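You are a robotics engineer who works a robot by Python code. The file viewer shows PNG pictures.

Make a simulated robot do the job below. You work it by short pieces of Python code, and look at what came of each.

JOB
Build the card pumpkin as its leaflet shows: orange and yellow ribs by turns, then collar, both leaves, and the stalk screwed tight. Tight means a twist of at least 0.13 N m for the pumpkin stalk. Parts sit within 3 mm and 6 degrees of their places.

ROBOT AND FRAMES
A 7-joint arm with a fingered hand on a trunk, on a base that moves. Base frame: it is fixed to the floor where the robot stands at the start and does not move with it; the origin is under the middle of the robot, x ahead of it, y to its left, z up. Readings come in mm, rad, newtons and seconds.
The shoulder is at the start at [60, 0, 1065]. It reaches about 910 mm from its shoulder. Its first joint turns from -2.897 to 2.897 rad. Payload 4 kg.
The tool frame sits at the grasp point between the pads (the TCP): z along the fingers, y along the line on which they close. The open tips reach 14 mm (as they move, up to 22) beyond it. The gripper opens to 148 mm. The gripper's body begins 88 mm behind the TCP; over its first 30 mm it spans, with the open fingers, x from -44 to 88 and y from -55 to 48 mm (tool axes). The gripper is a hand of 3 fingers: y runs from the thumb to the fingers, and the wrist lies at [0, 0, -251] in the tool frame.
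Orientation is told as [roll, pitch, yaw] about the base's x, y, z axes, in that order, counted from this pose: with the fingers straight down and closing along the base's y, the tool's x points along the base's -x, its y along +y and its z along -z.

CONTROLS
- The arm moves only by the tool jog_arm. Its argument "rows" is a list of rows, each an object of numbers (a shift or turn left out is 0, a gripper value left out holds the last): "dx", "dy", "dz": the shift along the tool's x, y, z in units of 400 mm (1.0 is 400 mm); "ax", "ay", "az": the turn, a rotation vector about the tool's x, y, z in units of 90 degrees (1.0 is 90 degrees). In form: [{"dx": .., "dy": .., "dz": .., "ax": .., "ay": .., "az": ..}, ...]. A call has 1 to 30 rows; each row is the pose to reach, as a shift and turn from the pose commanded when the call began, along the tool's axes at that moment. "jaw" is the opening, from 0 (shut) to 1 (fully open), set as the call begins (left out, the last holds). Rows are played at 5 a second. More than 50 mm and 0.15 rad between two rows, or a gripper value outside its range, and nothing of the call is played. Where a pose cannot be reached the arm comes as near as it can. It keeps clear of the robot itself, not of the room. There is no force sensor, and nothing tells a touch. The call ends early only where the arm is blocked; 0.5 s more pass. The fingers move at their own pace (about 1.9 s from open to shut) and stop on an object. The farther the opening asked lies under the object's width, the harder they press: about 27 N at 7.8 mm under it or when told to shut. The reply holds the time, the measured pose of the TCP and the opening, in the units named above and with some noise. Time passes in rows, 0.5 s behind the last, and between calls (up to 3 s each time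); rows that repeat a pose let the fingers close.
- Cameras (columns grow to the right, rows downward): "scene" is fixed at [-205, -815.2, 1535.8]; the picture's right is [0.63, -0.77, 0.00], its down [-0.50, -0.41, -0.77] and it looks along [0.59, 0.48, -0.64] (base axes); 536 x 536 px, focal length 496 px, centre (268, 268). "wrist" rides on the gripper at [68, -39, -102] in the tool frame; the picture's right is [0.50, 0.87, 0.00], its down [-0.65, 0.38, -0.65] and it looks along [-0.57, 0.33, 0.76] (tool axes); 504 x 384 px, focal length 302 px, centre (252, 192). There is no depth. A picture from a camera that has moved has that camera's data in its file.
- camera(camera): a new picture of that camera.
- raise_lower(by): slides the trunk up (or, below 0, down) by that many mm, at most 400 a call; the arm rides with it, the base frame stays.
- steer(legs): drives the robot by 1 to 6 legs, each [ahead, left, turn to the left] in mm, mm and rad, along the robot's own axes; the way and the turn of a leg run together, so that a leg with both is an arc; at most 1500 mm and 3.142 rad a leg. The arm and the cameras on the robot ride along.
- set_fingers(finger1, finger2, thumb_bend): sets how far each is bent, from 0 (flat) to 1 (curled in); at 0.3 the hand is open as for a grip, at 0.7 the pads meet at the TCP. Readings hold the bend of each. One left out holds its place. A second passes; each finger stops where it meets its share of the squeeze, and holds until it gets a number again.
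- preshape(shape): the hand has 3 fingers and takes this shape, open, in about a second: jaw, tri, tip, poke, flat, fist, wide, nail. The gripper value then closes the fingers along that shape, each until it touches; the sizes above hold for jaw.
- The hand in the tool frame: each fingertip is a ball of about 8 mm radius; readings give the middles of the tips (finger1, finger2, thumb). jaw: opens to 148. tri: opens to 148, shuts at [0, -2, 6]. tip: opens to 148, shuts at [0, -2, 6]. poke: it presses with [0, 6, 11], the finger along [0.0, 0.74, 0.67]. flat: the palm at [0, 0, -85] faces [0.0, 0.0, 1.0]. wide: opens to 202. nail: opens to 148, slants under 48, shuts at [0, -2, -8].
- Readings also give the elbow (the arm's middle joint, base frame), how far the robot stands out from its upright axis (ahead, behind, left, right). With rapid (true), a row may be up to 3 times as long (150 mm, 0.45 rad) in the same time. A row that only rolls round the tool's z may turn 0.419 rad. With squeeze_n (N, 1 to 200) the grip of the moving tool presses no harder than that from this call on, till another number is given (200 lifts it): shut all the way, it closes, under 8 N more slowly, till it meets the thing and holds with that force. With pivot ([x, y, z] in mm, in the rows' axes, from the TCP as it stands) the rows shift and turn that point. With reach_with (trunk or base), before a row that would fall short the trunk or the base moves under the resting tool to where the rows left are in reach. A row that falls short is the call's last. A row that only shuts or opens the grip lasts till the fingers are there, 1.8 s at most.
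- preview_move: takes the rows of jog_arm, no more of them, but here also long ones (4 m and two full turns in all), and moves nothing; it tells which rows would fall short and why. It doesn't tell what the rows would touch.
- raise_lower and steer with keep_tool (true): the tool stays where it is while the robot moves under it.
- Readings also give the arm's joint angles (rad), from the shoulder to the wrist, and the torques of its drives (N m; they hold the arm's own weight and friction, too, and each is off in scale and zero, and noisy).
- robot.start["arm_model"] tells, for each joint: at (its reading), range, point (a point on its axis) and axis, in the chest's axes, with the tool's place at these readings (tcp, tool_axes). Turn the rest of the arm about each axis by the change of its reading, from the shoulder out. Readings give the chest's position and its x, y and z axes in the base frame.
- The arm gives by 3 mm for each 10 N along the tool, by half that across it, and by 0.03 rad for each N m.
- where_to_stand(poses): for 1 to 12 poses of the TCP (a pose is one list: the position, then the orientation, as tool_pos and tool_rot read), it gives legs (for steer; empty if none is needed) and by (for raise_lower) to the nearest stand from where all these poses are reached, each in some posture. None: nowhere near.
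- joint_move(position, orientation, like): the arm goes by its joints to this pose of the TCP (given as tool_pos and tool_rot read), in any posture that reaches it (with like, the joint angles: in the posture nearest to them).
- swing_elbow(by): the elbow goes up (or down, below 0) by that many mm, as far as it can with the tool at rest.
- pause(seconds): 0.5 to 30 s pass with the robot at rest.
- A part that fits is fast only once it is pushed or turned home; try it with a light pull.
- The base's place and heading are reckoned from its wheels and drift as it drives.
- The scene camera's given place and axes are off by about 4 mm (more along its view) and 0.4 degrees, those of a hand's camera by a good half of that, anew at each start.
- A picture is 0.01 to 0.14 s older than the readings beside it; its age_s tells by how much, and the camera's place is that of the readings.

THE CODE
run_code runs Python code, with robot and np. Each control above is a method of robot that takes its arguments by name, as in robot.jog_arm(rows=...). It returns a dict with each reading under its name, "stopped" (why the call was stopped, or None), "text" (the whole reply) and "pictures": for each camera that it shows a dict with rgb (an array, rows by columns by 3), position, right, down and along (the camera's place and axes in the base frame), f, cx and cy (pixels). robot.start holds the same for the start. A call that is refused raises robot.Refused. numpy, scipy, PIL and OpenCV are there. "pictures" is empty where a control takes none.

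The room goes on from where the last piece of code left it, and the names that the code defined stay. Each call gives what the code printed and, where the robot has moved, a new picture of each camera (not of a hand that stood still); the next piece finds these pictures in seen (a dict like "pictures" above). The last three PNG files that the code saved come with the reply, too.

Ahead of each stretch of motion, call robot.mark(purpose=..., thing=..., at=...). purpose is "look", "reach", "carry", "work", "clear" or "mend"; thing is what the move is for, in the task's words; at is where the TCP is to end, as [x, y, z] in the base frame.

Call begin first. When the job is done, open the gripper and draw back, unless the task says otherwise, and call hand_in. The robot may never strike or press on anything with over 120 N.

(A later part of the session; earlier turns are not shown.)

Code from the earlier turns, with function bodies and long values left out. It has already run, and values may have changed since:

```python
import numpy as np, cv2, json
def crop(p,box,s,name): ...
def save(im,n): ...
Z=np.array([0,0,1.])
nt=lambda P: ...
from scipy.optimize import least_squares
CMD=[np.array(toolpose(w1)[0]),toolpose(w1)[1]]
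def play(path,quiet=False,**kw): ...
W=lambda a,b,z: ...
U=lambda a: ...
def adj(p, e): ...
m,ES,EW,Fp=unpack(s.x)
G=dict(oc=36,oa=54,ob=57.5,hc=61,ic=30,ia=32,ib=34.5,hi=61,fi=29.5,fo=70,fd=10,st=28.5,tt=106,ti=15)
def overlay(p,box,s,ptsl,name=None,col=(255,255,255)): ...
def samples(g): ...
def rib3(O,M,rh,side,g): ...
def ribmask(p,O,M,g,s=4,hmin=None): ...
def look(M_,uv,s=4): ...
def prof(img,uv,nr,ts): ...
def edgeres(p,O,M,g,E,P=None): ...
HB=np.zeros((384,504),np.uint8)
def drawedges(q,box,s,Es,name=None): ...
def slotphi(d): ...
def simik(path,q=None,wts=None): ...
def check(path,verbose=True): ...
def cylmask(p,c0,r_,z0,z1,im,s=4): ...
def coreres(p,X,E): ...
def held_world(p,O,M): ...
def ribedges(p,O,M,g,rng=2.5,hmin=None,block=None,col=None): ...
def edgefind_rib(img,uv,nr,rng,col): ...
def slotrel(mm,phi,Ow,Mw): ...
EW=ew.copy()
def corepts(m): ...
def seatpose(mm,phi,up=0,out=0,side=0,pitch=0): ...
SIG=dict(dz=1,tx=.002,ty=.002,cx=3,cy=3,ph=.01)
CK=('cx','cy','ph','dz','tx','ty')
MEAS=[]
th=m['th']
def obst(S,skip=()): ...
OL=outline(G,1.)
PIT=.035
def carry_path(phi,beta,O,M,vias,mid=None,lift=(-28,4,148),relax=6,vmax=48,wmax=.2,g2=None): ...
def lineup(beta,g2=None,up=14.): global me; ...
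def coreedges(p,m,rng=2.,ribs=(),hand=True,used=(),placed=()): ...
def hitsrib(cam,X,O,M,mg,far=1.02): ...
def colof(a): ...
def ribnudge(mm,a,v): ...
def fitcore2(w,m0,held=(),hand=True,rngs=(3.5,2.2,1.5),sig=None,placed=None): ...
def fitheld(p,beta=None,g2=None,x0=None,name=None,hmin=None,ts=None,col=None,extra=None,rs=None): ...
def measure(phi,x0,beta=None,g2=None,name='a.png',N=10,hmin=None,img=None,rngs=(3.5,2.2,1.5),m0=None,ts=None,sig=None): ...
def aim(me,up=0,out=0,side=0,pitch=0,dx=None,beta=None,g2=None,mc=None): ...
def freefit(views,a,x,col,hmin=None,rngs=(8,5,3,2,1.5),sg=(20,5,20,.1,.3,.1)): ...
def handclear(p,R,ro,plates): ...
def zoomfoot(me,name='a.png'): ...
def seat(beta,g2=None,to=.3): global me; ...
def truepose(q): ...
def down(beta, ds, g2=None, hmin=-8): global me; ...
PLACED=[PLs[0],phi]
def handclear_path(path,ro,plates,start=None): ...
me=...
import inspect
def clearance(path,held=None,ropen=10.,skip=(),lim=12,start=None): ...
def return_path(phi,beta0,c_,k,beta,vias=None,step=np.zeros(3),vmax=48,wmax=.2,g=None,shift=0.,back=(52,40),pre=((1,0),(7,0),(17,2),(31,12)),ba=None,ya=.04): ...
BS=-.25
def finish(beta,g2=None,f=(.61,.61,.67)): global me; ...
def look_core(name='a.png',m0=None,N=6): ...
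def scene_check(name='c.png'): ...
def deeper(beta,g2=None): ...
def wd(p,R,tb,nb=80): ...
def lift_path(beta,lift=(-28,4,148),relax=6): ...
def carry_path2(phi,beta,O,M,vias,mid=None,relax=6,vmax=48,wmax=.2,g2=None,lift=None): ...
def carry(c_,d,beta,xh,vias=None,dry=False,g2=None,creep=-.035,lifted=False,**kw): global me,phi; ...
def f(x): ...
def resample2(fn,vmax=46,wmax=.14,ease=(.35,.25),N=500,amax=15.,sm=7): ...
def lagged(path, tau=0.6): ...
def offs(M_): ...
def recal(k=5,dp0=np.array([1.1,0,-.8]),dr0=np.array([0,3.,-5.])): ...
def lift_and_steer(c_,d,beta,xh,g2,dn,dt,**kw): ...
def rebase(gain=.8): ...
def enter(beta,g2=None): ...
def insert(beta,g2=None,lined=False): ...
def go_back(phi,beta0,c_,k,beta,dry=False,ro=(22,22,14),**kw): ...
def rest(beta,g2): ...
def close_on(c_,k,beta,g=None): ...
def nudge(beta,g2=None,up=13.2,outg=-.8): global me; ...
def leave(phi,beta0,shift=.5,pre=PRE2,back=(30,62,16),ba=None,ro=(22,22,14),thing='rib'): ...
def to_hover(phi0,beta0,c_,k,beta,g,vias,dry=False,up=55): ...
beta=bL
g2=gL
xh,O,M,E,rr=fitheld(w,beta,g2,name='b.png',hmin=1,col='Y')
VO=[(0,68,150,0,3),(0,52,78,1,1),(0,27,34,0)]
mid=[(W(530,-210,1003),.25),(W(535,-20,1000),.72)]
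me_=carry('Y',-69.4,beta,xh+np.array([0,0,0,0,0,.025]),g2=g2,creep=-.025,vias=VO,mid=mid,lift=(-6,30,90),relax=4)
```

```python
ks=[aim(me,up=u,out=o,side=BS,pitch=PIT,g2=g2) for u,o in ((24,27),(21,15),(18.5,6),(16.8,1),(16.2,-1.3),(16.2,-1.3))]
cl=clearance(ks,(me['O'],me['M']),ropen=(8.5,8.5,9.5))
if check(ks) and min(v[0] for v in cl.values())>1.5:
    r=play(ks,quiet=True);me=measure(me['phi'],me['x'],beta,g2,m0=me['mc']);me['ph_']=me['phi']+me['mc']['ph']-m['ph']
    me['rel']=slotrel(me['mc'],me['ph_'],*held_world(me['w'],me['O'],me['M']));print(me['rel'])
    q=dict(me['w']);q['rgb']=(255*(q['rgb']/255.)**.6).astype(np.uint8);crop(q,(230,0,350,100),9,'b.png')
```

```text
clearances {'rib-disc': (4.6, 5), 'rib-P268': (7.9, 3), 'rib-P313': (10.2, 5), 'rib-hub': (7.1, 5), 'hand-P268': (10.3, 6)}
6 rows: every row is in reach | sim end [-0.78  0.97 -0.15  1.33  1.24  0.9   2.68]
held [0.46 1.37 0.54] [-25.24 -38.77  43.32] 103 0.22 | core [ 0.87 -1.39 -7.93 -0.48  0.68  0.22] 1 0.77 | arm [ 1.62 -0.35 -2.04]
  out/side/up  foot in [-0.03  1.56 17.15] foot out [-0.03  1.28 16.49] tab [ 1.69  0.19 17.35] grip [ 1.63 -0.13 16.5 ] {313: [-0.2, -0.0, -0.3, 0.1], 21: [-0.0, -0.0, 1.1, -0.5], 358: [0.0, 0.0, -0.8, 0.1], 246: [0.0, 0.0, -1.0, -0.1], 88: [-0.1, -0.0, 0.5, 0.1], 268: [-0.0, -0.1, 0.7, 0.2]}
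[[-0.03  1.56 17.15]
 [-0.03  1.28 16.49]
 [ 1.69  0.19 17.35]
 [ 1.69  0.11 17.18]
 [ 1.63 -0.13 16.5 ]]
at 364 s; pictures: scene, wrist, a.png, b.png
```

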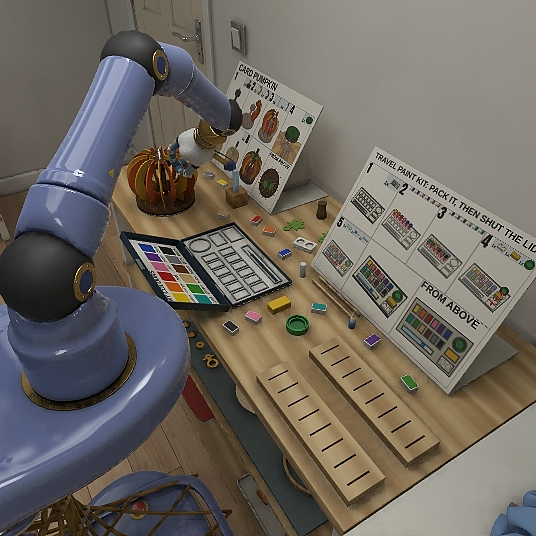

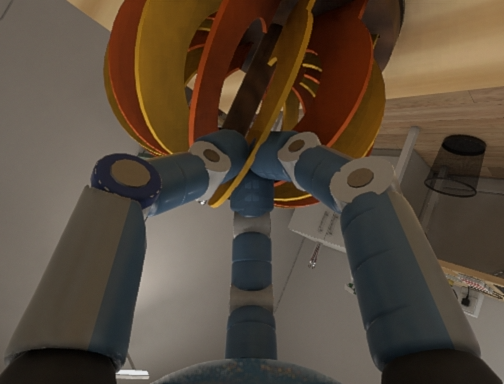

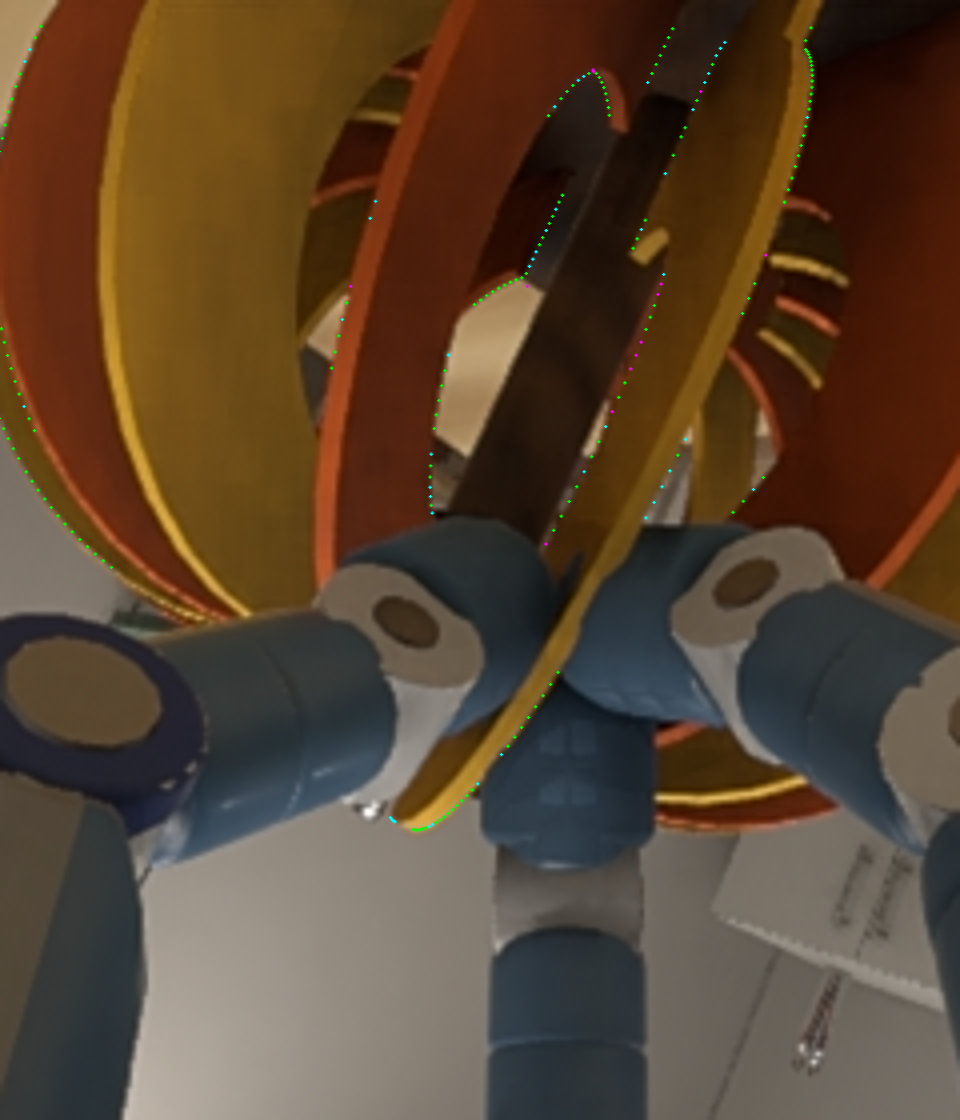

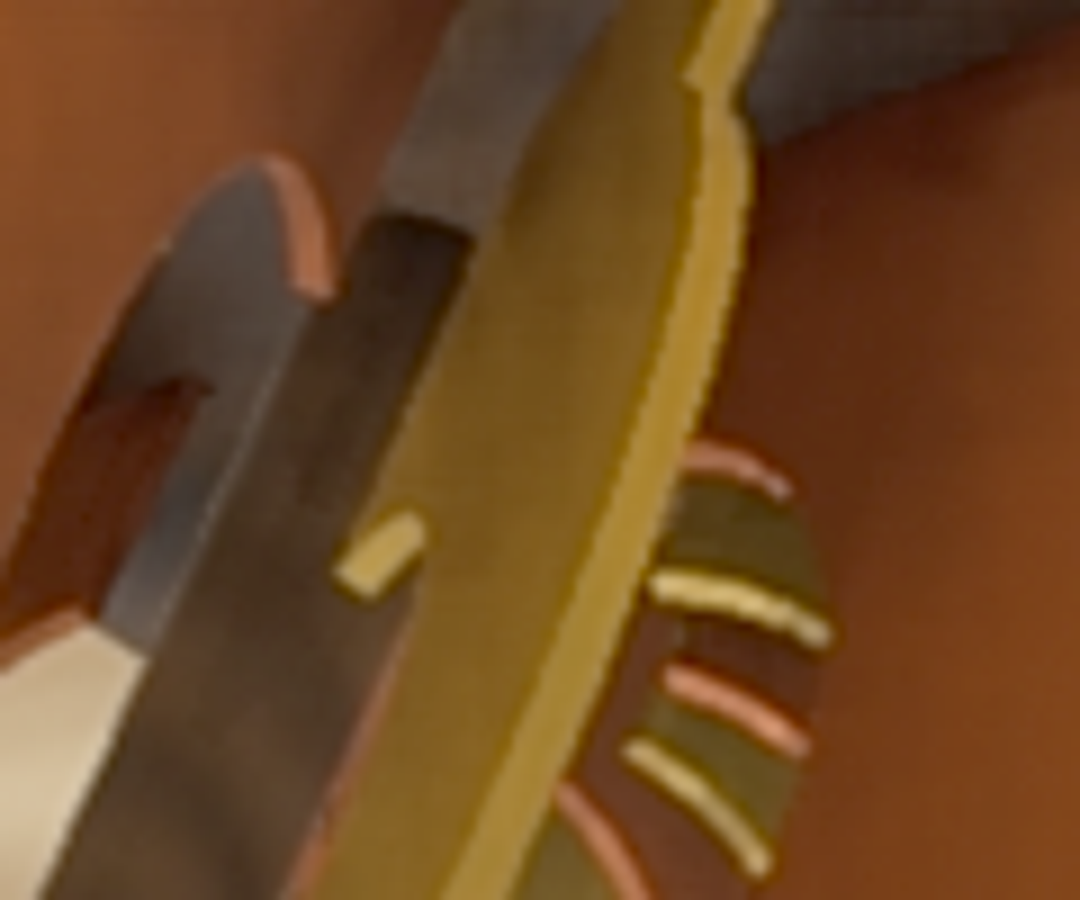

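```python
q=adj(me['w'],EW);mc=me['mc'];q['rgb']=(255*(q['rgb']/255.)**.65).astype(np.uint8)
L=[];C=[]
for d,c in((-46.9,(0,255,0)),(268.1,(0,255,255)),(-24.4,(255,255,255))):
    O_,M_=seatpose(mc,slotphi(d)+mc['ph']-m['ph'],up=-.6)
    for s_ in(-1,1): L.append(rib3(O_,M_,OL[::3],np.full(len(OL[::3]),s_),G));C.append(c)
e=U(np.array(me['ph_']));s_=np.cross(Z,e);c0=np.array([mc['cx'],mc['cy'],mc['zd']+mc['dz']])
L.append(np.vstack([c0+np.linspace(mc['ri'],mc['ro'],22)[:,None]*e+s_*d for d in(-1.37,1.37)]));C.append((255,0,255))
overlay(q,(130,0,400,220),4,L,'a.png',C)
```

```text
at 364 s; pictures: a.png
```

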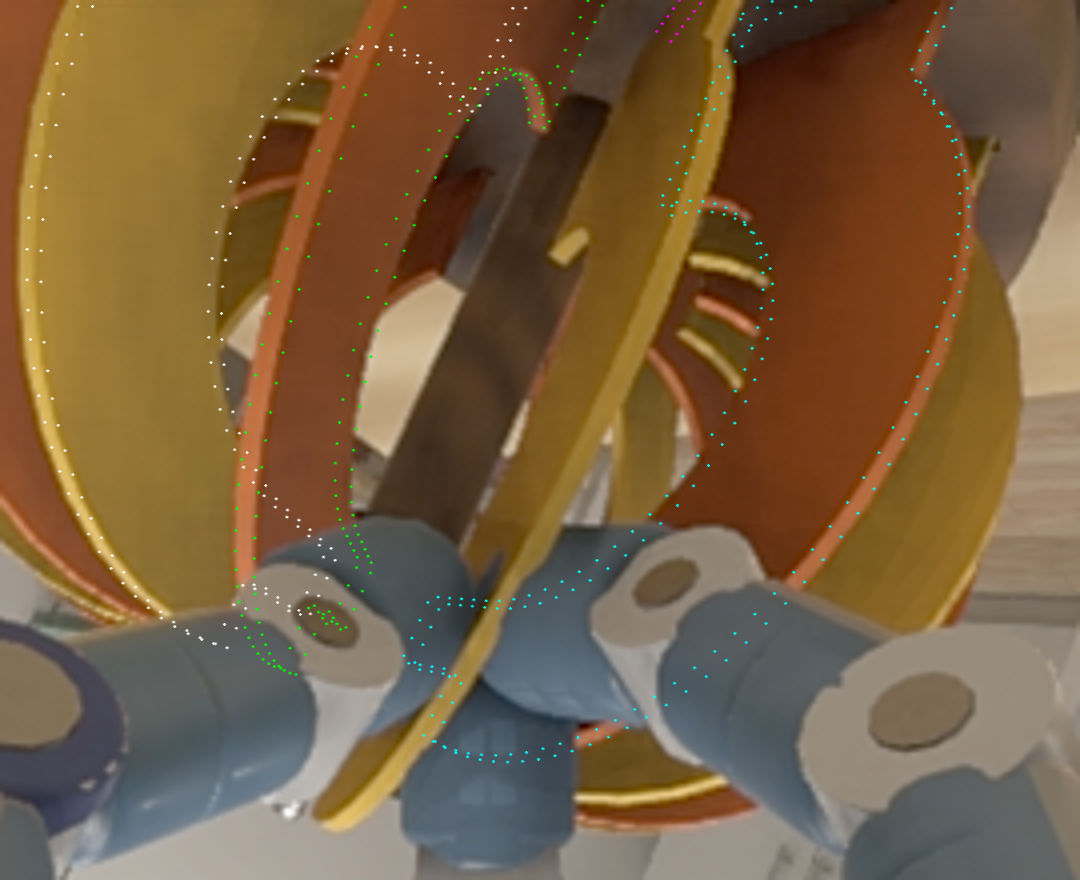

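```python
edgefind_old=edgefind_rib
def edgefind_rib(img,uv,nr,rng,col):
    out,con,ci,co=edgefind_old(img,uv,nr,rng,col)
    hw=1.7;ts=np.arange(-rng-hw-1,rng+hw+1.01,.25);pr=prof(img,uv,nr,ts);k=int(hw*4+.5);hue=pr[...,1]/(pr[...,0]+1e-3);sg=1 if col=='O' else -1
    gr=sg*(hue[:,6:]-hue[:,:-6]);tc=ts[3:-3];isO=lambda c:c[1]<.53*c[0] and c[2]<.36*c[0];isY=lambda c:.6*c[0]<c[1]<.9*c[0] and c[2]<.36*c[0]
    for i in range(len(uv)):
        j=np.argmax(gr[i]*np.exp(-(tc/(1.6*rng))**2)-9*(np.abs(tc)>rng))+3;res=np.nan
        for it in range(2):
            if j-k-1<0 or j+k+2>len(ts): res=np.nan;break
            a=pr[i,j-k-1:j-k+2].mean(0);b=pr[i,j+k-1:j+k+2].mean(0)
            if not((isO(a) and isY(b)) if col=='O' else (isY(a) and isO(b))): res=np.nan;break
            s_=pr[i,j-k:j+k+1,1]-a[1]/a[0]*pr[i,j-k:j+k+1,0];so=b[1]-a[1]/a[0]*b[0]
            if abs(so)<9: res=np.nan;break
            f=s_/so-.5;z=np.where((f[:-1]<0)&(f[1:]>=0))[0]
            if not len(z): res=np.nan;break
            z=z[np.argmin(np.abs(z-k))];res=ts[j-k+z]+.25*f[z]/(f[z]-f[z+1]);j=int(round((res-ts[0])*4))
        if np.isfinite(res): out[i]=res;con[i]=abs(so)*1.5;ci[i]=a;co[i]=b
    return out,con,ci,co
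for key in (313,268,336,246,358): print(key,[q_['nv'][key] for q_ in MEAS if key in q_.get('nv',{})][-9:])
exec(inspect.getsource(fitcore2).replace("[:6];c_=","[:8];c_="))
meA,meB=MEAS[-2],MEAS[-1]
for q_,nm in((meA,'b.png'),(meB,'a.png')):
    t_=measure(q_['phi'],q_['x'],beta,g2,img=q_['w'],name=None);MEAS.pop()
    mc,draw,nv=fitcore2(q_['w'],t_['mc'],[held_world(q_['w'],t_['O'],t_['M'])]);drawedges(q_['w'],(100,0,410,220),4,[(t_['E'],t_['rr'])]+draw,nm)
    print(slotrel(mc,q_['phi']+mc['ph']-m['ph'],*held_world(q_['w'],t_['O'],t_['M']))[:3],np.array([mc[k]-m[k] for k in CK])*[1,1,1e3,1,1e3,1e3])
```

```text
313 [[-0.1, -0.0, -0.3, -0.1], [-0.2, -0.0, -0.3, 0.1]]
268 [[-0.0, 0.2, 0.3, 0.2], [-0.1, 0.2, 0.3, 0.2], [-0.0, 0.1, 0.3, -0.0], [0.0, 0.0, 0.4, 0.3], [0.0, 0.1, 0.4, 0.1], [-0.0, 0.1, 0.6, -0.0], [-0.0, 0.2, 0.7, -0.3], [-0.0, 0.1, 0.4, 0.0], [-0.0, -0.1, 0.7, 0.2]]
336 [[0.0, 0.1, 0.8, 0.1], [0.1, 0.1, 0.9, 0.1], [0.0, 0.0, 0.8, 0.0], [0.1, 0.1, 0.9, 0.1], [0.1, 0.2, 1.0, 0.3], [0.1, 0.2, 0.9, 0.2]]
246 [[0.0, -0.2, -0.2, -0.0], [0.0, -0.2, -0.2, 0.0], [-0.0, 0.0, 0.2, 0.3], [-0.0, 0.1, -0.2, -1.0], [0.0, -0.1, -0.2, 0.2], [0.0, -0.0, -0.0, 0.4], [0.0, -0.1, -0.2, 0.4], [0.0, 0.0, -0.8, 0.3], [0.0, 0.0, -1.0, -0.1]]
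358 [[0.0, 0.2, -0.4, 0.8], [0.1, 0.0, -0.7, 0.6], [0.1, 0.0, -0.6, 0.7], [0.0, 0.0, -0.7, 0.6], [-0.0, 0.1, -0.5, 0.9], [-0.0, 0.2, -0.4, 1.1], [-0.1, 0.2, -0.5, 1.1], [0.0, 0.0, -0.9, 1.0], [0.0, 0.0, -0.8, 0.1]]
held [0.41 1.14 0.44] [-36.95 -19.9   48.68] 118 0.13 | core [-0.02 -1.89 -5.19  2.    0.75 -0.17] 19 0.11 | arm [  3.57 -37.78   9.7 ]
  out/side/up  foot in [37.16 -0.45 26.1 ] foot out [37.12  1.2  25.58] tab [38.53 -0.86 26.27] grip [38.45  1.27 25.59] {21: [0.0, -0.0, 1.2, -0.4], 358: [0.0, 0.0, -1.0, 0.9], 246: [0.0, 0.0, -1.0, 0.2], 133: [-0.2, -0.0, -0.3, 0.2], 313: [-0.1, 0.0, -0.3, 0.1], 88: [-0.0, 0.0, 0.2, 0.3], 156: [0.0, 0.0, 0.2, -0.0], 268: [-0.1, -0.0, 0.6, 0.1]}
[[37.01 -0.49 25.97]
 [36.97  1.13 25.44]
 [38.39 -0.92 26.14]] [-0.02 -2.04 -4.61  2.13  0.92 -0.09]
held [0.56 1.43 0.62] [-25.75 -38.37  42.56] 108 0.22 | core [ 0.83 -1.5   0.   -0.56  0.1   1.45] 1 0.54 | arm [ 1.62 -0.35 -2.04]
  out/side/up  foot in [-0.05  1.37 17.29] foot out [-0.07  0.74 16.56] tab [ 1.83  0.23 17.51] grip [ 1.76 -0.56 16.57] {313: [-0.1, 0.0, -0.3, 0.2], 21: [-0.0, -0.0, 1.1, -0.5], 358: [-0.0, 0.0, -0.8, 0.3], 246: [0.0, 0.0, -1.1, 0.0], 88: [-0.1, -0.0, 0.6, 0.2], 268: [-0.0, -0.1, 0.6, 0.2], 156: [0.0, 0.0, 0.2, -0.1], 178: [0.0, 0.0, 0.1, 0.0]}
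[[-0.08  1.37 17.26]
 [-0.09  0.73 16.48]
 [ 1.94  0.23 17.5 ]] [ 0.84 -1.54  0.   -0.57 -0.02  2.69]
at 364 s; pictures: b.png, a.png
```

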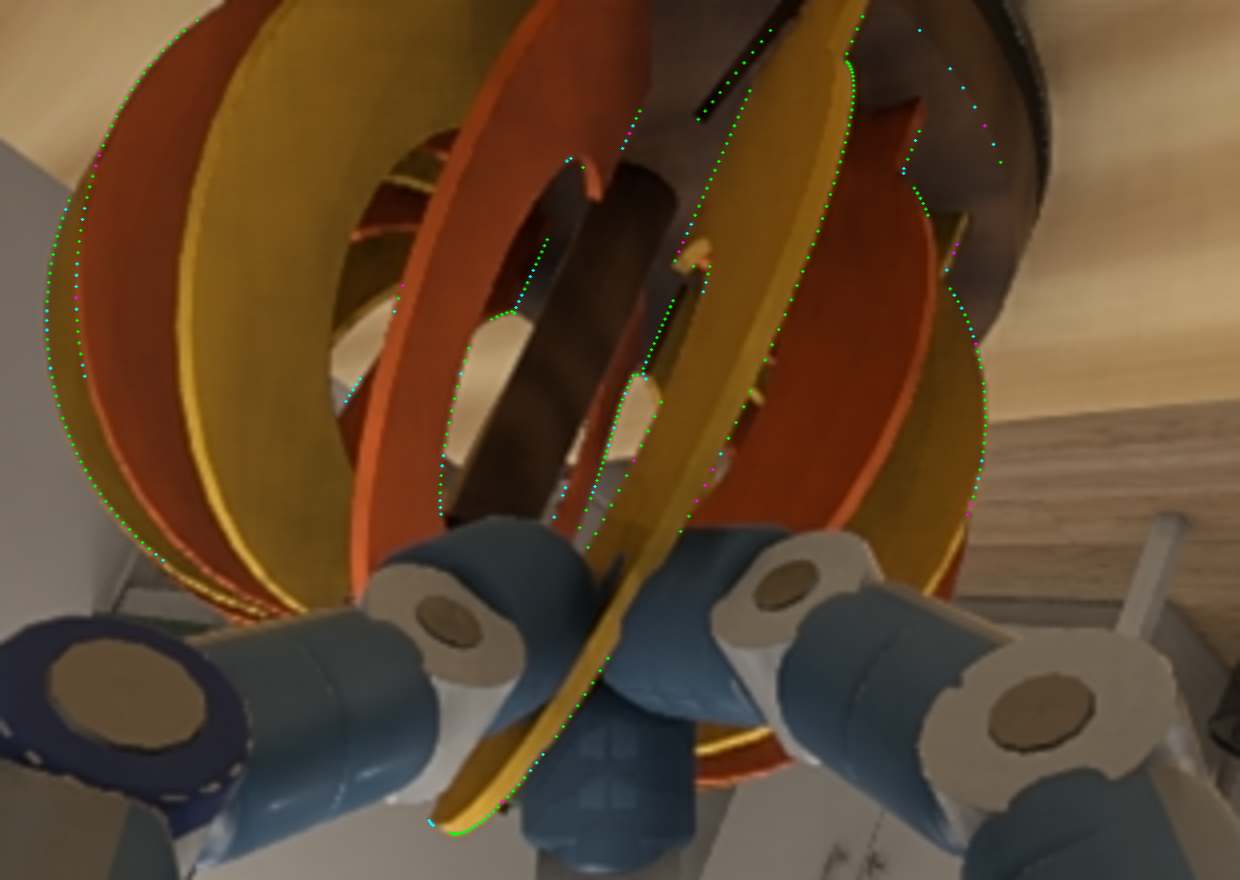

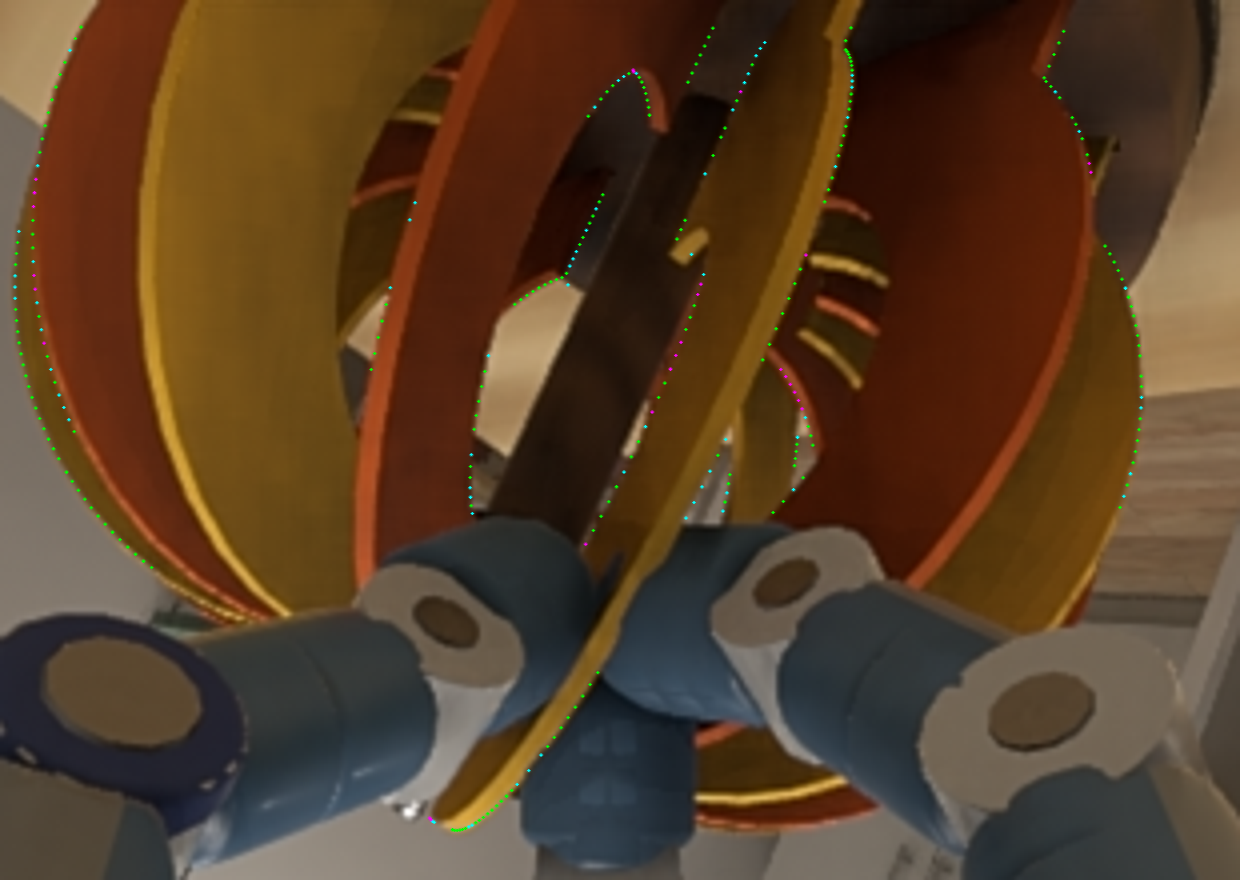

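```python
OUT0={313:-.25,268:.55,336:.9,358:-.55,246:-.9,21:1.15,43:0.,66:0.,88:.5,111:1.,133:-.5,156:.1,178:.3,201:-.2,223:-.9}
def fitcore2(w,m0,held=(),hand=True,rngs=(3.5,2.2,1.5),sig=None,placed=None,nmax=9):
    q=adj(w,EW);sg=np.array([{**SIG,**(sig or {})}[k] for k in CK]);x00=np.array([m0[k] for k in CK]);x=x00.copy();P=samples(G)[0];placed=PLACED if placed is None else placed
    used=[int(np.round((a-m0['ph'])/(np.pi/8)))%16 for a in placed];key=[round(np.degrees(a-th)%360) for a in placed]
    nv0=np.array([[0,0.05,OUT0.get(k,0),.4,0] for k in key]);nv=nv0.copy();ns=np.array([.12,.12,.3,.3,.003])
    blk=(cv2.dilate(HB,np.ones((3,3),np.uint8)) if hand is True else hand.copy())
    for O,M in held: blk|=cv2.dilate(ribmask(q,O,M,G,1),np.ones((7,7),np.uint8))
    rn=lambda mm,a,v:ribnudge(mm,a+mm['ph']-m['ph'],v)
    for rng in rngs:
        mm={**m0,**dict(zip(CK,x))};PP=[rn(mm,a,v) for a,v in zip(placed,nv)]
        Ec=coreedges(q,mm,rng,ribs=held,hand=hand,used=used,placed=PP);Er=[]
        cm=np.zeros((384*4,504*4),np.uint8);c0=np.array([mm['cx'],mm['cy'],mm['dz']]);cylmask(q,c0,30,mm['zh']-17,mm['zh']+1,cm);cylmask(q,c0,4,mm['zh'],mm['zr2']+2,cm);cm2=cm.copy();cylmask(q,c0,11,mm['zd'],mm['zh'],cm2)
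        for j,a in enumerate(placed):
            if ((rib3(*PP[j],OL,np.zeros(len(OL)),G)-q['position'])@q['along']).min()<20: Er.append(None);continue
            E=ribedges(q,*PP[j],G,rng,hmin=2,block=blk,col=colof(a));X=rib3(*PP[j],P[E['i']],E['side'],G);ok=np.ones(len(X),bool)
            if len(X):
                ok&=(look(cm2,E['uv'])==0)|(P[E['i']][:,1]>110)|((X-c0)[:,:2]@(q['position']-c0)[:2]>0)&(P[E['i']][:,0]>33)
                dep=((X-q['position'])@q['along'])[:,None];hu=E['co'][:,1]/E['co'][:,0];opp=(E['co'][:,2]<.36*E['co'][:,0])&((hu>.6) if colof(a)=='O' else (hu<.53))
                for du in (-2.5,0,2.5):
                    u_=E['uv']+du*E['nr'];Y=q['position']+(q['along']+q['right']*(u_[:,:1]-252)/302+q['down']*(u_[:,1:]-192)/302)*dep
                    for i in range(len(placed)):
                        if i==j: continue
                        ok&=~hitsrib(q['position'],Y,*PP[i],.3,1.0)
                        if colof(placed[i])==colof(a) and not opp.all(): ok&=opp|~hitsrib(q['position'],Y,*PP[i],.3,3)
            E={k:v[ok] for k,v in E.items()};Er.append(E if ok.sum()>=8 else None)
        J=[j for j,E in enumerate(Er) if E is not None];J=sorted(J,key=lambda j:-len(Er[j]['i']))[:nmax];c_=1.5 if rng<3 else 6
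        def f(v):
            mm={**m0,**dict(zip(CK,v[:6]))};vv=v[6:].reshape(-1,5)
            r=np.concatenate([coreres(q,corepts(mm)[0],Ec)*Ec['w']/.17]+[edgeres(q,*rn(mm,placed[j],u),G,Er[j],P)*Er[j]['w']/.45 for j,u in zip(J,vv)])
            return np.r_[np.sign(r)*c_*np.sqrt(np.log1p((r/c_)**2)),(v[:6]-x00)/sg,((vv-nv0[J])/ns).ravel()]
        s=least_squares(f,np.r_[x,nv[J].ravel()],x_scale=np.r_[1,1,.01,1,.005,.005,np.tile([1,1,1,1,.01],len(J))],max_nfev=12);x=s.x[:6];nv[J]=s.x[6:].reshape(-1,5)
    mm={**m0,**dict(zip(CK,x))};draw=[(Ec,coreres(q,corepts(mm)[0],Ec))]+[(Er[j],edgeres(q,*rn(mm,placed[j],nv[j]),G,Er[j],P)) for j in J]
    return mm,draw,{key[j]:nv[j][:4].round(1).tolist() for j in J}
exec(inspect.getsource(measure).replace("(110,0,350,280),4","(100,0,410,220),4"))
for q_,nm in((meA,'b.png'),(meB,'a.png')):
    t_=measure(q_['phi'],q_['x'],beta,g2,img=q_['w'],name=nm,sig=dict(dz=1.5,tx=.003,ty=.003));MEAS.pop()
```

```text
held [0.41 1.14 0.44] [-36.95 -19.9   48.68] 118 0.13 | core [-0.14 -2.18 -1.84  2.12  0.95 -0.92] 20 0.08 | arm [  3.57 -37.78   9.7 ]
  out/side/up  foot in [36.86 -0.56 26.04] foot out [36.83  0.95 25.55] tab [38.15 -0.95 26.2 ] grip [38.08  1.   25.56] {336: [0.0, 0.0, 1.1, 0.4], 358: [0.0, 0.1, -0.9, 0.7], 313: [-0.0, 0.2, 0.2, 0.6], 21: [0.0, 0.0, 1.1, -0.3], 268: [0.0, -0.1, 1.0, 0.8], 246: [0.0, 0.1, -1.2, 0.3], 133: [-0.2, 0.0, -0.7, 0.5], 88: [-0.0, 0.1, 0.6, 0.4], 156: [0.0, 0.1, 0.1, 0.4]}
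held [0.57 1.43 0.61] [-25.89 -38.05  42.81] 108 0.23 | core [ 0.75 -1.6   0.36 -0.7   0.74 -0.17] 1 0.48 | arm [ 1.62 -0.35 -2.04]
  out/side/up  foot in [-0.18  1.42 17.49] foot out [-0.19  0.78 16.81] tab [ 1.56  0.22 17.7 ] grip [ 1.49 -0.57 16.82] {313: [-0.1, 0.1, -0.2, 0.6], 336: [0.0, 0.0, 1.0, 0.2], 268: [0.0, -0.0, 0.8, 0.8], 358: [0.0, 0.1, -0.8, 0.4], 21: [0.0, 0.0, 1.1, -0.2], 246: [-0.0, 0.1, -1.2, 0.4], 88: [-0.1, 0.0, 0.8, 0.3], 201: [-0.0, 0.0, -0.2, 0.7], 178: [-0.0, 0.1, 0.3, 0.5]}
at 364 s; pictures: b.png, a.png
```

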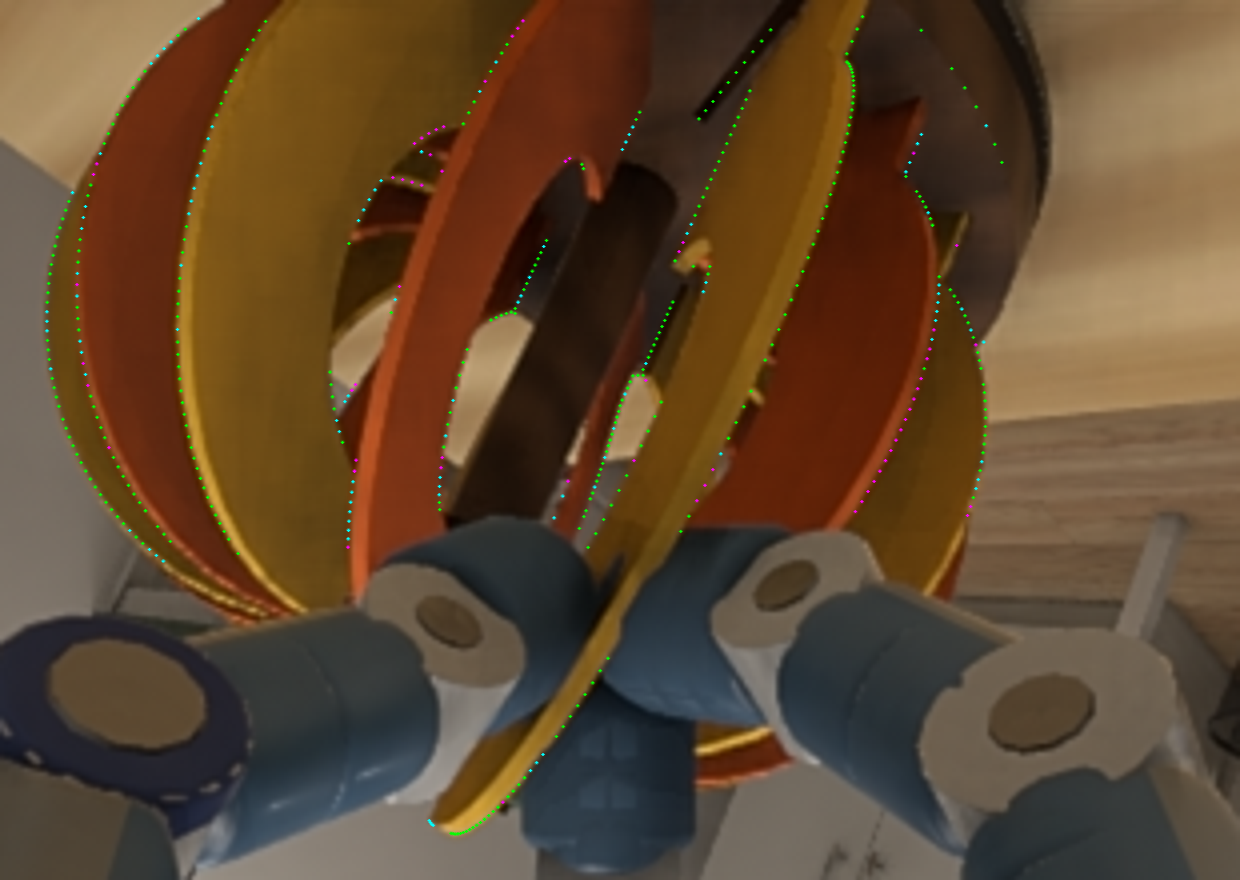

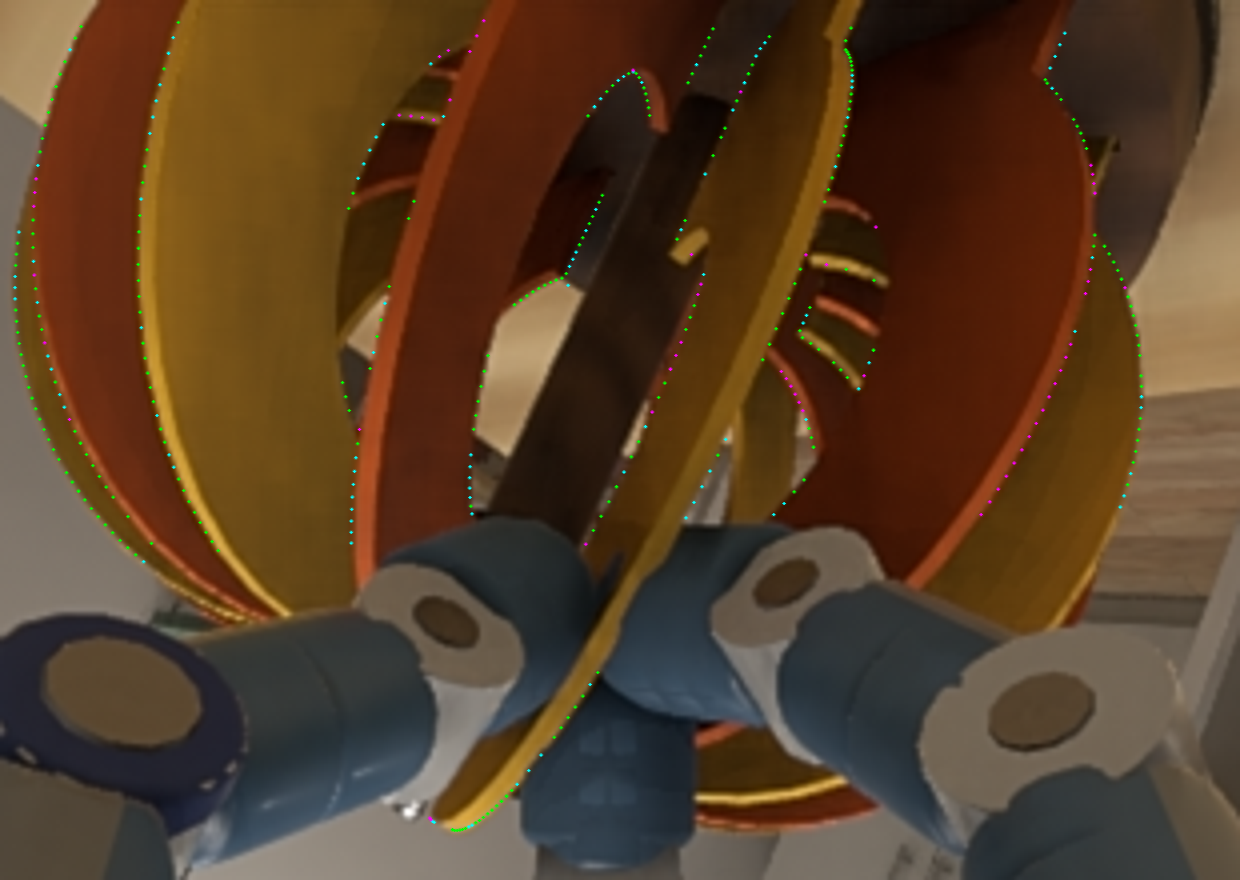

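```python
mB=t_
ex_=np.zeros((384,504),np.uint8);cv2.line(ex_,(276,66),(262,104),1,6);cv2.line(ex_,(249,128),(245,138),1,6)
for ts in (.2,.5,1.):
    x,O,M,E,rr=fitheld(mB['w'],beta,g2,x0=np.r_[.41,1.14,.44,mB['x'][3:]],ts=ts,col='Y',extra=ex_)
    print(ts,x[:3],x[3:]*1e3,len(rr),np.median(np.abs(rr)).round(2),slotrel(mB['mc'],mB['ph_'],*held_world(mB['w'],O,M))[:3].round(2).tolist())
drawedges(mB['w'],(190,0,330,215),6,[(E,rr)],'a.png')
```

```text
0.2 [0.54 1.38 0.52] [-25.85 -36.86  42.89] 93 0.19 [[-0.35, 1.38, 17.44], [-0.36, 0.74, 16.72], [1.52, 0.17, 17.67]]
0.5 [0.74 1.42 0.49] [-26.08 -34.42  43.95] 93 0.16 [[-0.41, 1.34, 17.52], [-0.42, 0.76, 16.69], [1.72, 0.13, 17.77]]
1.0 [0.92 1.44 0.4 ] [-26.29 -30.98  44.32] 95 0.14 [[-0.6, 1.33, 17.56], [-0.61, 0.76, 16.6], [1.9, 0.12, 17.86]]
at 364 s; pictures: a.png
```

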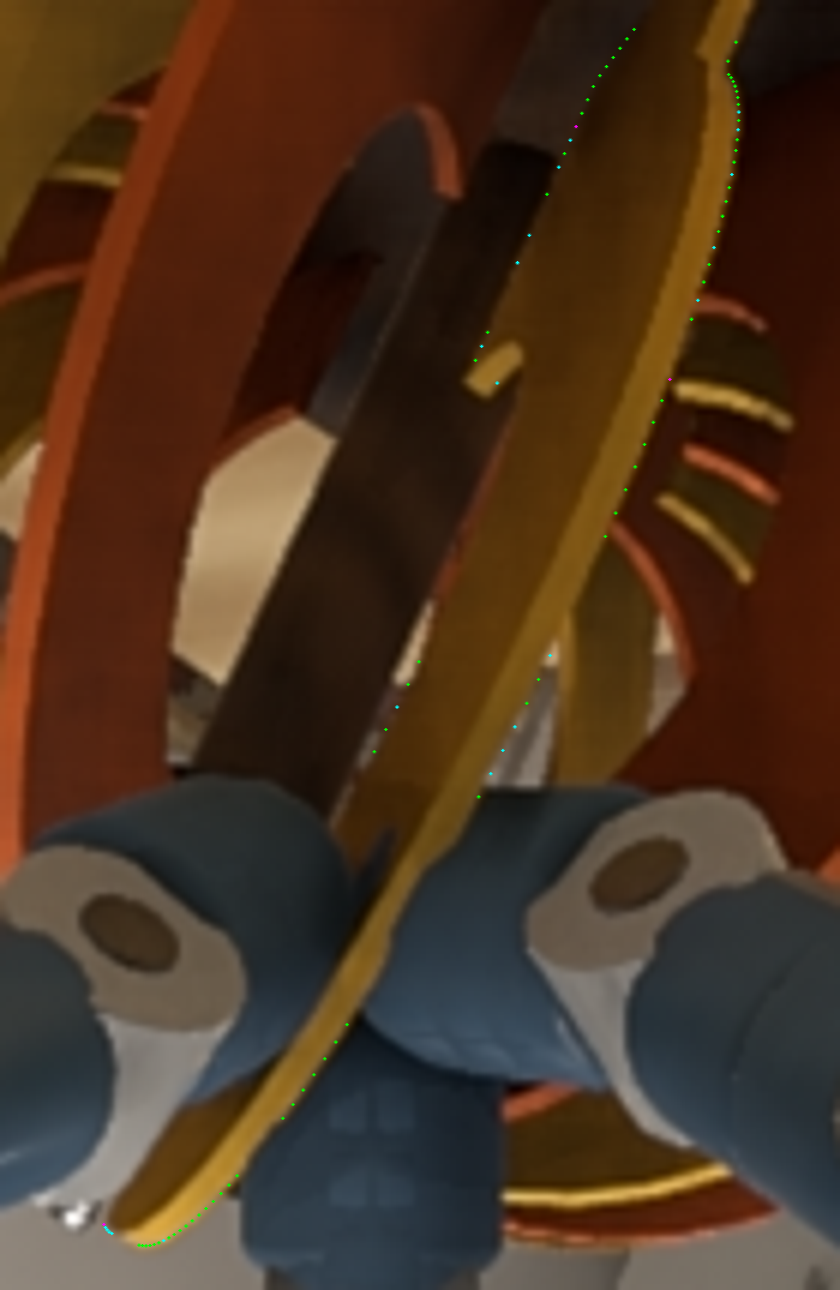

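```python
x,O,M,E,rr=fitheld(mB['w'],beta,g2,x0=np.r_[.41,1.14,.44,mB['x'][3:]],ts=.5,col='Y',extra=ex_)
me=dict(mB);me.update(x=x,O=O,M=M);SIG.update(dz=1.5,tx=.003,ty=.003);TS=.3
def footview(name='b.png'):
    q=adj(me['w'],EW);mc=me['mc'];e=U(np.array(me['ph_']));s_=np.cross(Z,e);c0=np.array([mc['cx'],mc['cy'],mc['zd']+mc['dz']])
    sl=np.vstack([c0+np.linspace(mc['ri'],mc['ro'],22)[:,None]*e+s_*d for d in(-1.37,1.37)]);Ow,Mw=held_world(me['w'],me['O'],me['M']);o=OL[OL[:,1]<20][::2]
    q['rgb']=(255*(q['rgb']/255.)**.5).astype(np.uint8);box=(272,0,328,48)
    save(np.hstack([overlay(q,box,12,[rib3(Ow,Mw,o,np.ones(len(o)),G),sl],None,[(0,255,0),(255,255,255)]),overlay(q,box,12,[])]),name)
print(lineup(beta,g2,up=14.4));footview()
```

```text
held [0.79 1.37 0.44] [-26.08 -31.71  42.63] 106 0.17 | core [ 0.73 -2.64  2.42  0.11 -0.72 -0.03] 3 0.4 | arm [ 2.17 -1.26 -0.93]
  out/side/up  foot in [-1.58  0.62 15.39] foot out [-1.61  0.33 13.85] tab [ 2.45  0.71 15.85] grip [ 2.3   0.33 13.85] {313: [-0.1, 0.1, -0.2, 0.6], 336: [-0.0, 0.0, 1.0, 0.3], 358: [0.0, 0.1, -0.9, 0.5], 268: [0.0, -0.1, 0.9, 0.9], 21: [0.0, 0.0, 1.2, -0.1], 246: [-0.0, 0.1, -1.2, 0.5], 88: [-0.1, 0.0, 0.8, 0.3], 156: [-0.0, 0.0, 0.1, 0.4], 178: [-0.0, 0.0, 0.3, 0.5]}
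[0.87 0.58 0.96]
at 364 s; pictures: scene, wrist, a.png, b.png
```

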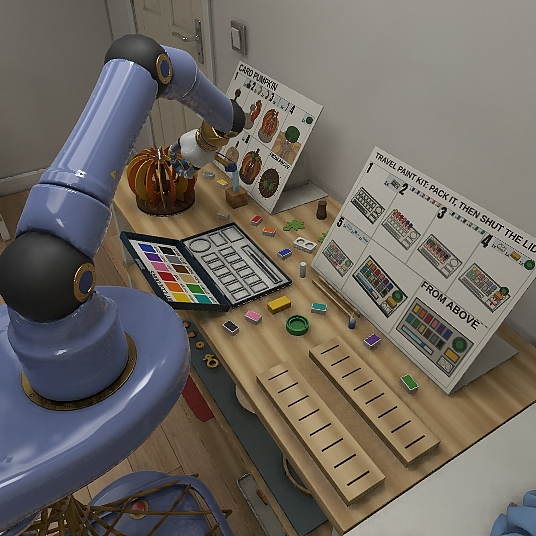

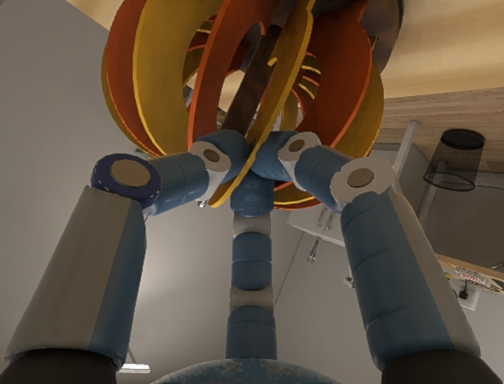

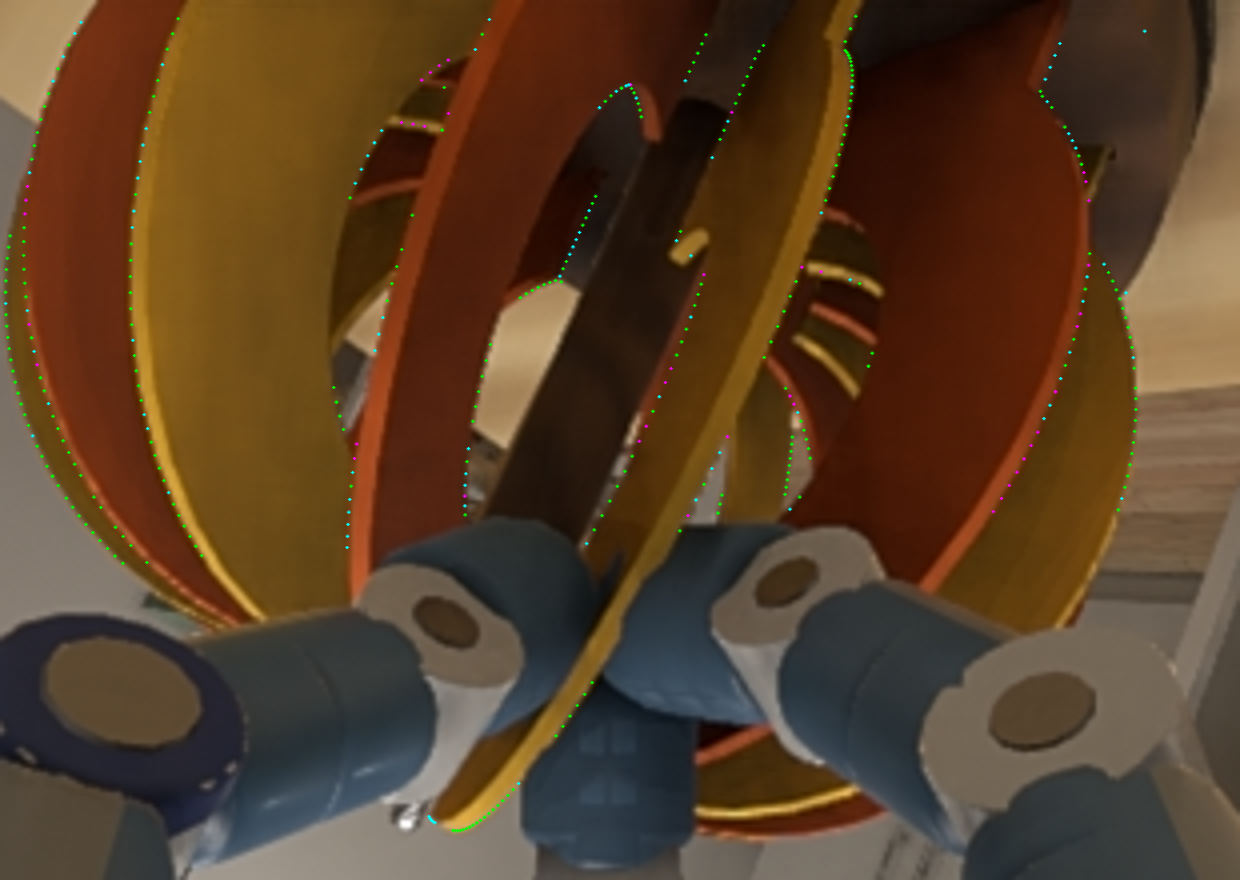

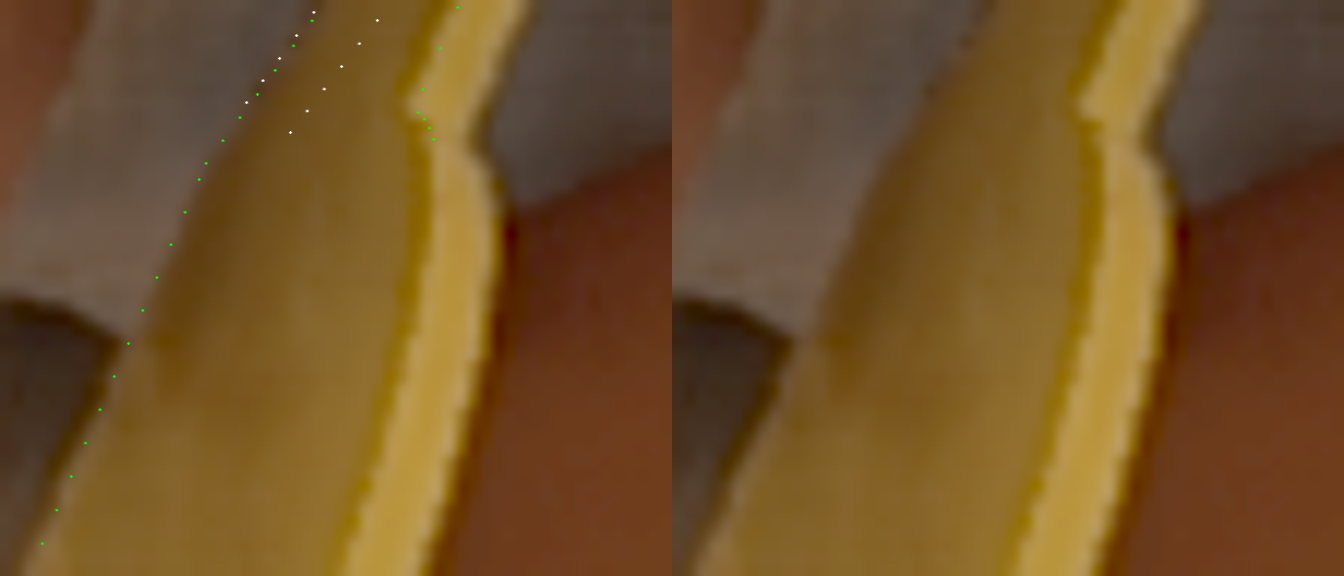

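```python
e=U(np.array(me['ph_']));s_=np.cross(Z,e)
k=(CMD[0]+s_*(-.62)+e*.2-Z*1.0,CMD[1].copy());play([k,k],quiet=True);me=measure(me['phi'],me['x'],beta,g2,name=None);footview()
```

```text
held [0.76 1.41 0.53] [-26.09 -33.64  40.25] 110 0.19 | core [-0.99 -1.27  1.74 -0.46  0.45  1.49] 2 0.3 | arm [ 0.54 -0.21 -1.1 ]
  out/side/up  foot in [-0.71 -0.02 14.68] foot out [-0.74 -0.45 13.21] tab [ 3.12  0.32 15.11] grip [ 2.98 -0.25 13.21] {313: [-0.1, 0.1, -0.2, 0.6], 336: [0.0, 0.0, 1.0, 0.2], 268: [0.0, -0.1, 0.9, 1.0], 358: [0.0, 0.1, -0.9, 0.4], 21: [0.0, 0.0, 1.1, -0.2], 246: [-0.0, 0.1, -1.2, 0.5], 88: [-0.1, 0.0, 0.7, 0.4], 178: [-0.0, 0.0, 0.2, 0.5], 156: [-0.0, 0.0, 0.1, 0.4]}
at 365 s; pictures: scene, wrist, b.png
```

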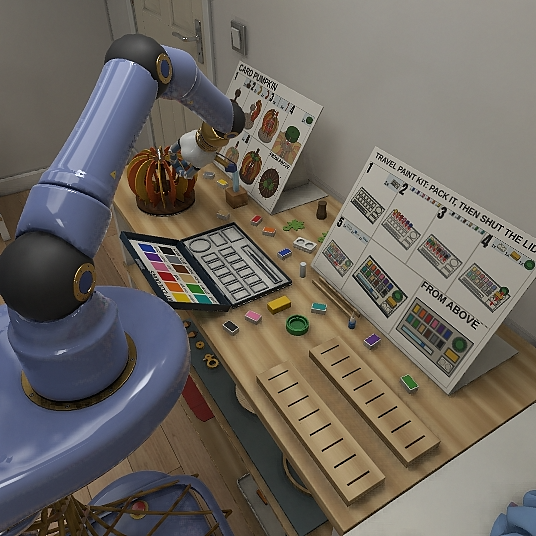

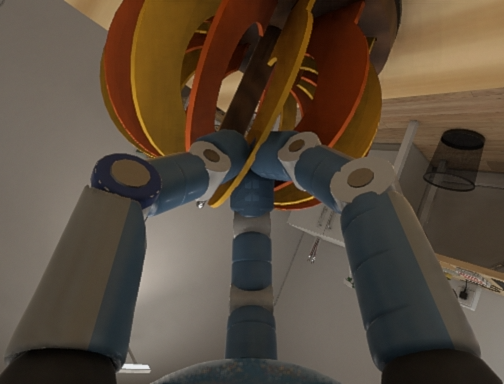

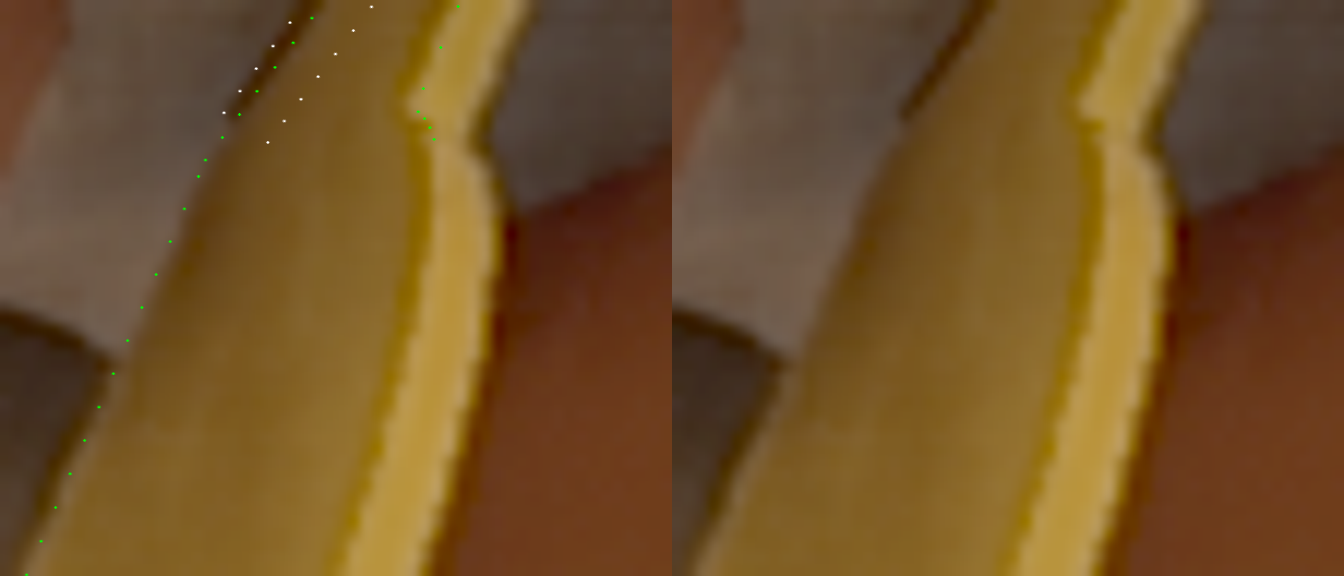

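```python
F=down(beta,[(.9,0,0),(2.1,0,0),(3.7,0,0),(3.7,0,0)],g2);footview()
```

```text
held [0.69 1.41 0.62] [-26.11 -35.88  40.62] 101 0.17 | core [ 0.68 -1.14  1.45 -0.39 -2.6   0.34] 3 0.27 | arm [ 1.65 -0.06 -1.04]
  out/side/up  foot in [-0.67 -0.03 11.05] foot out [-0.7  -0.47  9.68] tab [ 2.9   0.14 11.46] grip [ 2.77 -0.44  9.69] {313: [-0.1, 0.1, -0.1, 0.5], 336: [-0.0, 0.0, 1.0, 0.3], 358: [0.0, 0.1, -0.9, 0.5], 268: [0.0, -0.0, 0.9, 0.8], 21: [0.0, 0.0, 1.1, -0.0], 246: [-0.0, 0.1, -1.1, 0.5], 88: [-0.1, 0.0, 0.8, 0.3], 178: [-0.0, 0.0, 0.3, 0.5], 156: [-0.0, 0.1, 0.1, 0.4]}
force [ 0.17 -0.14  0.35]
at 366 s; pictures: scene, wrist, a.png, b.png
```

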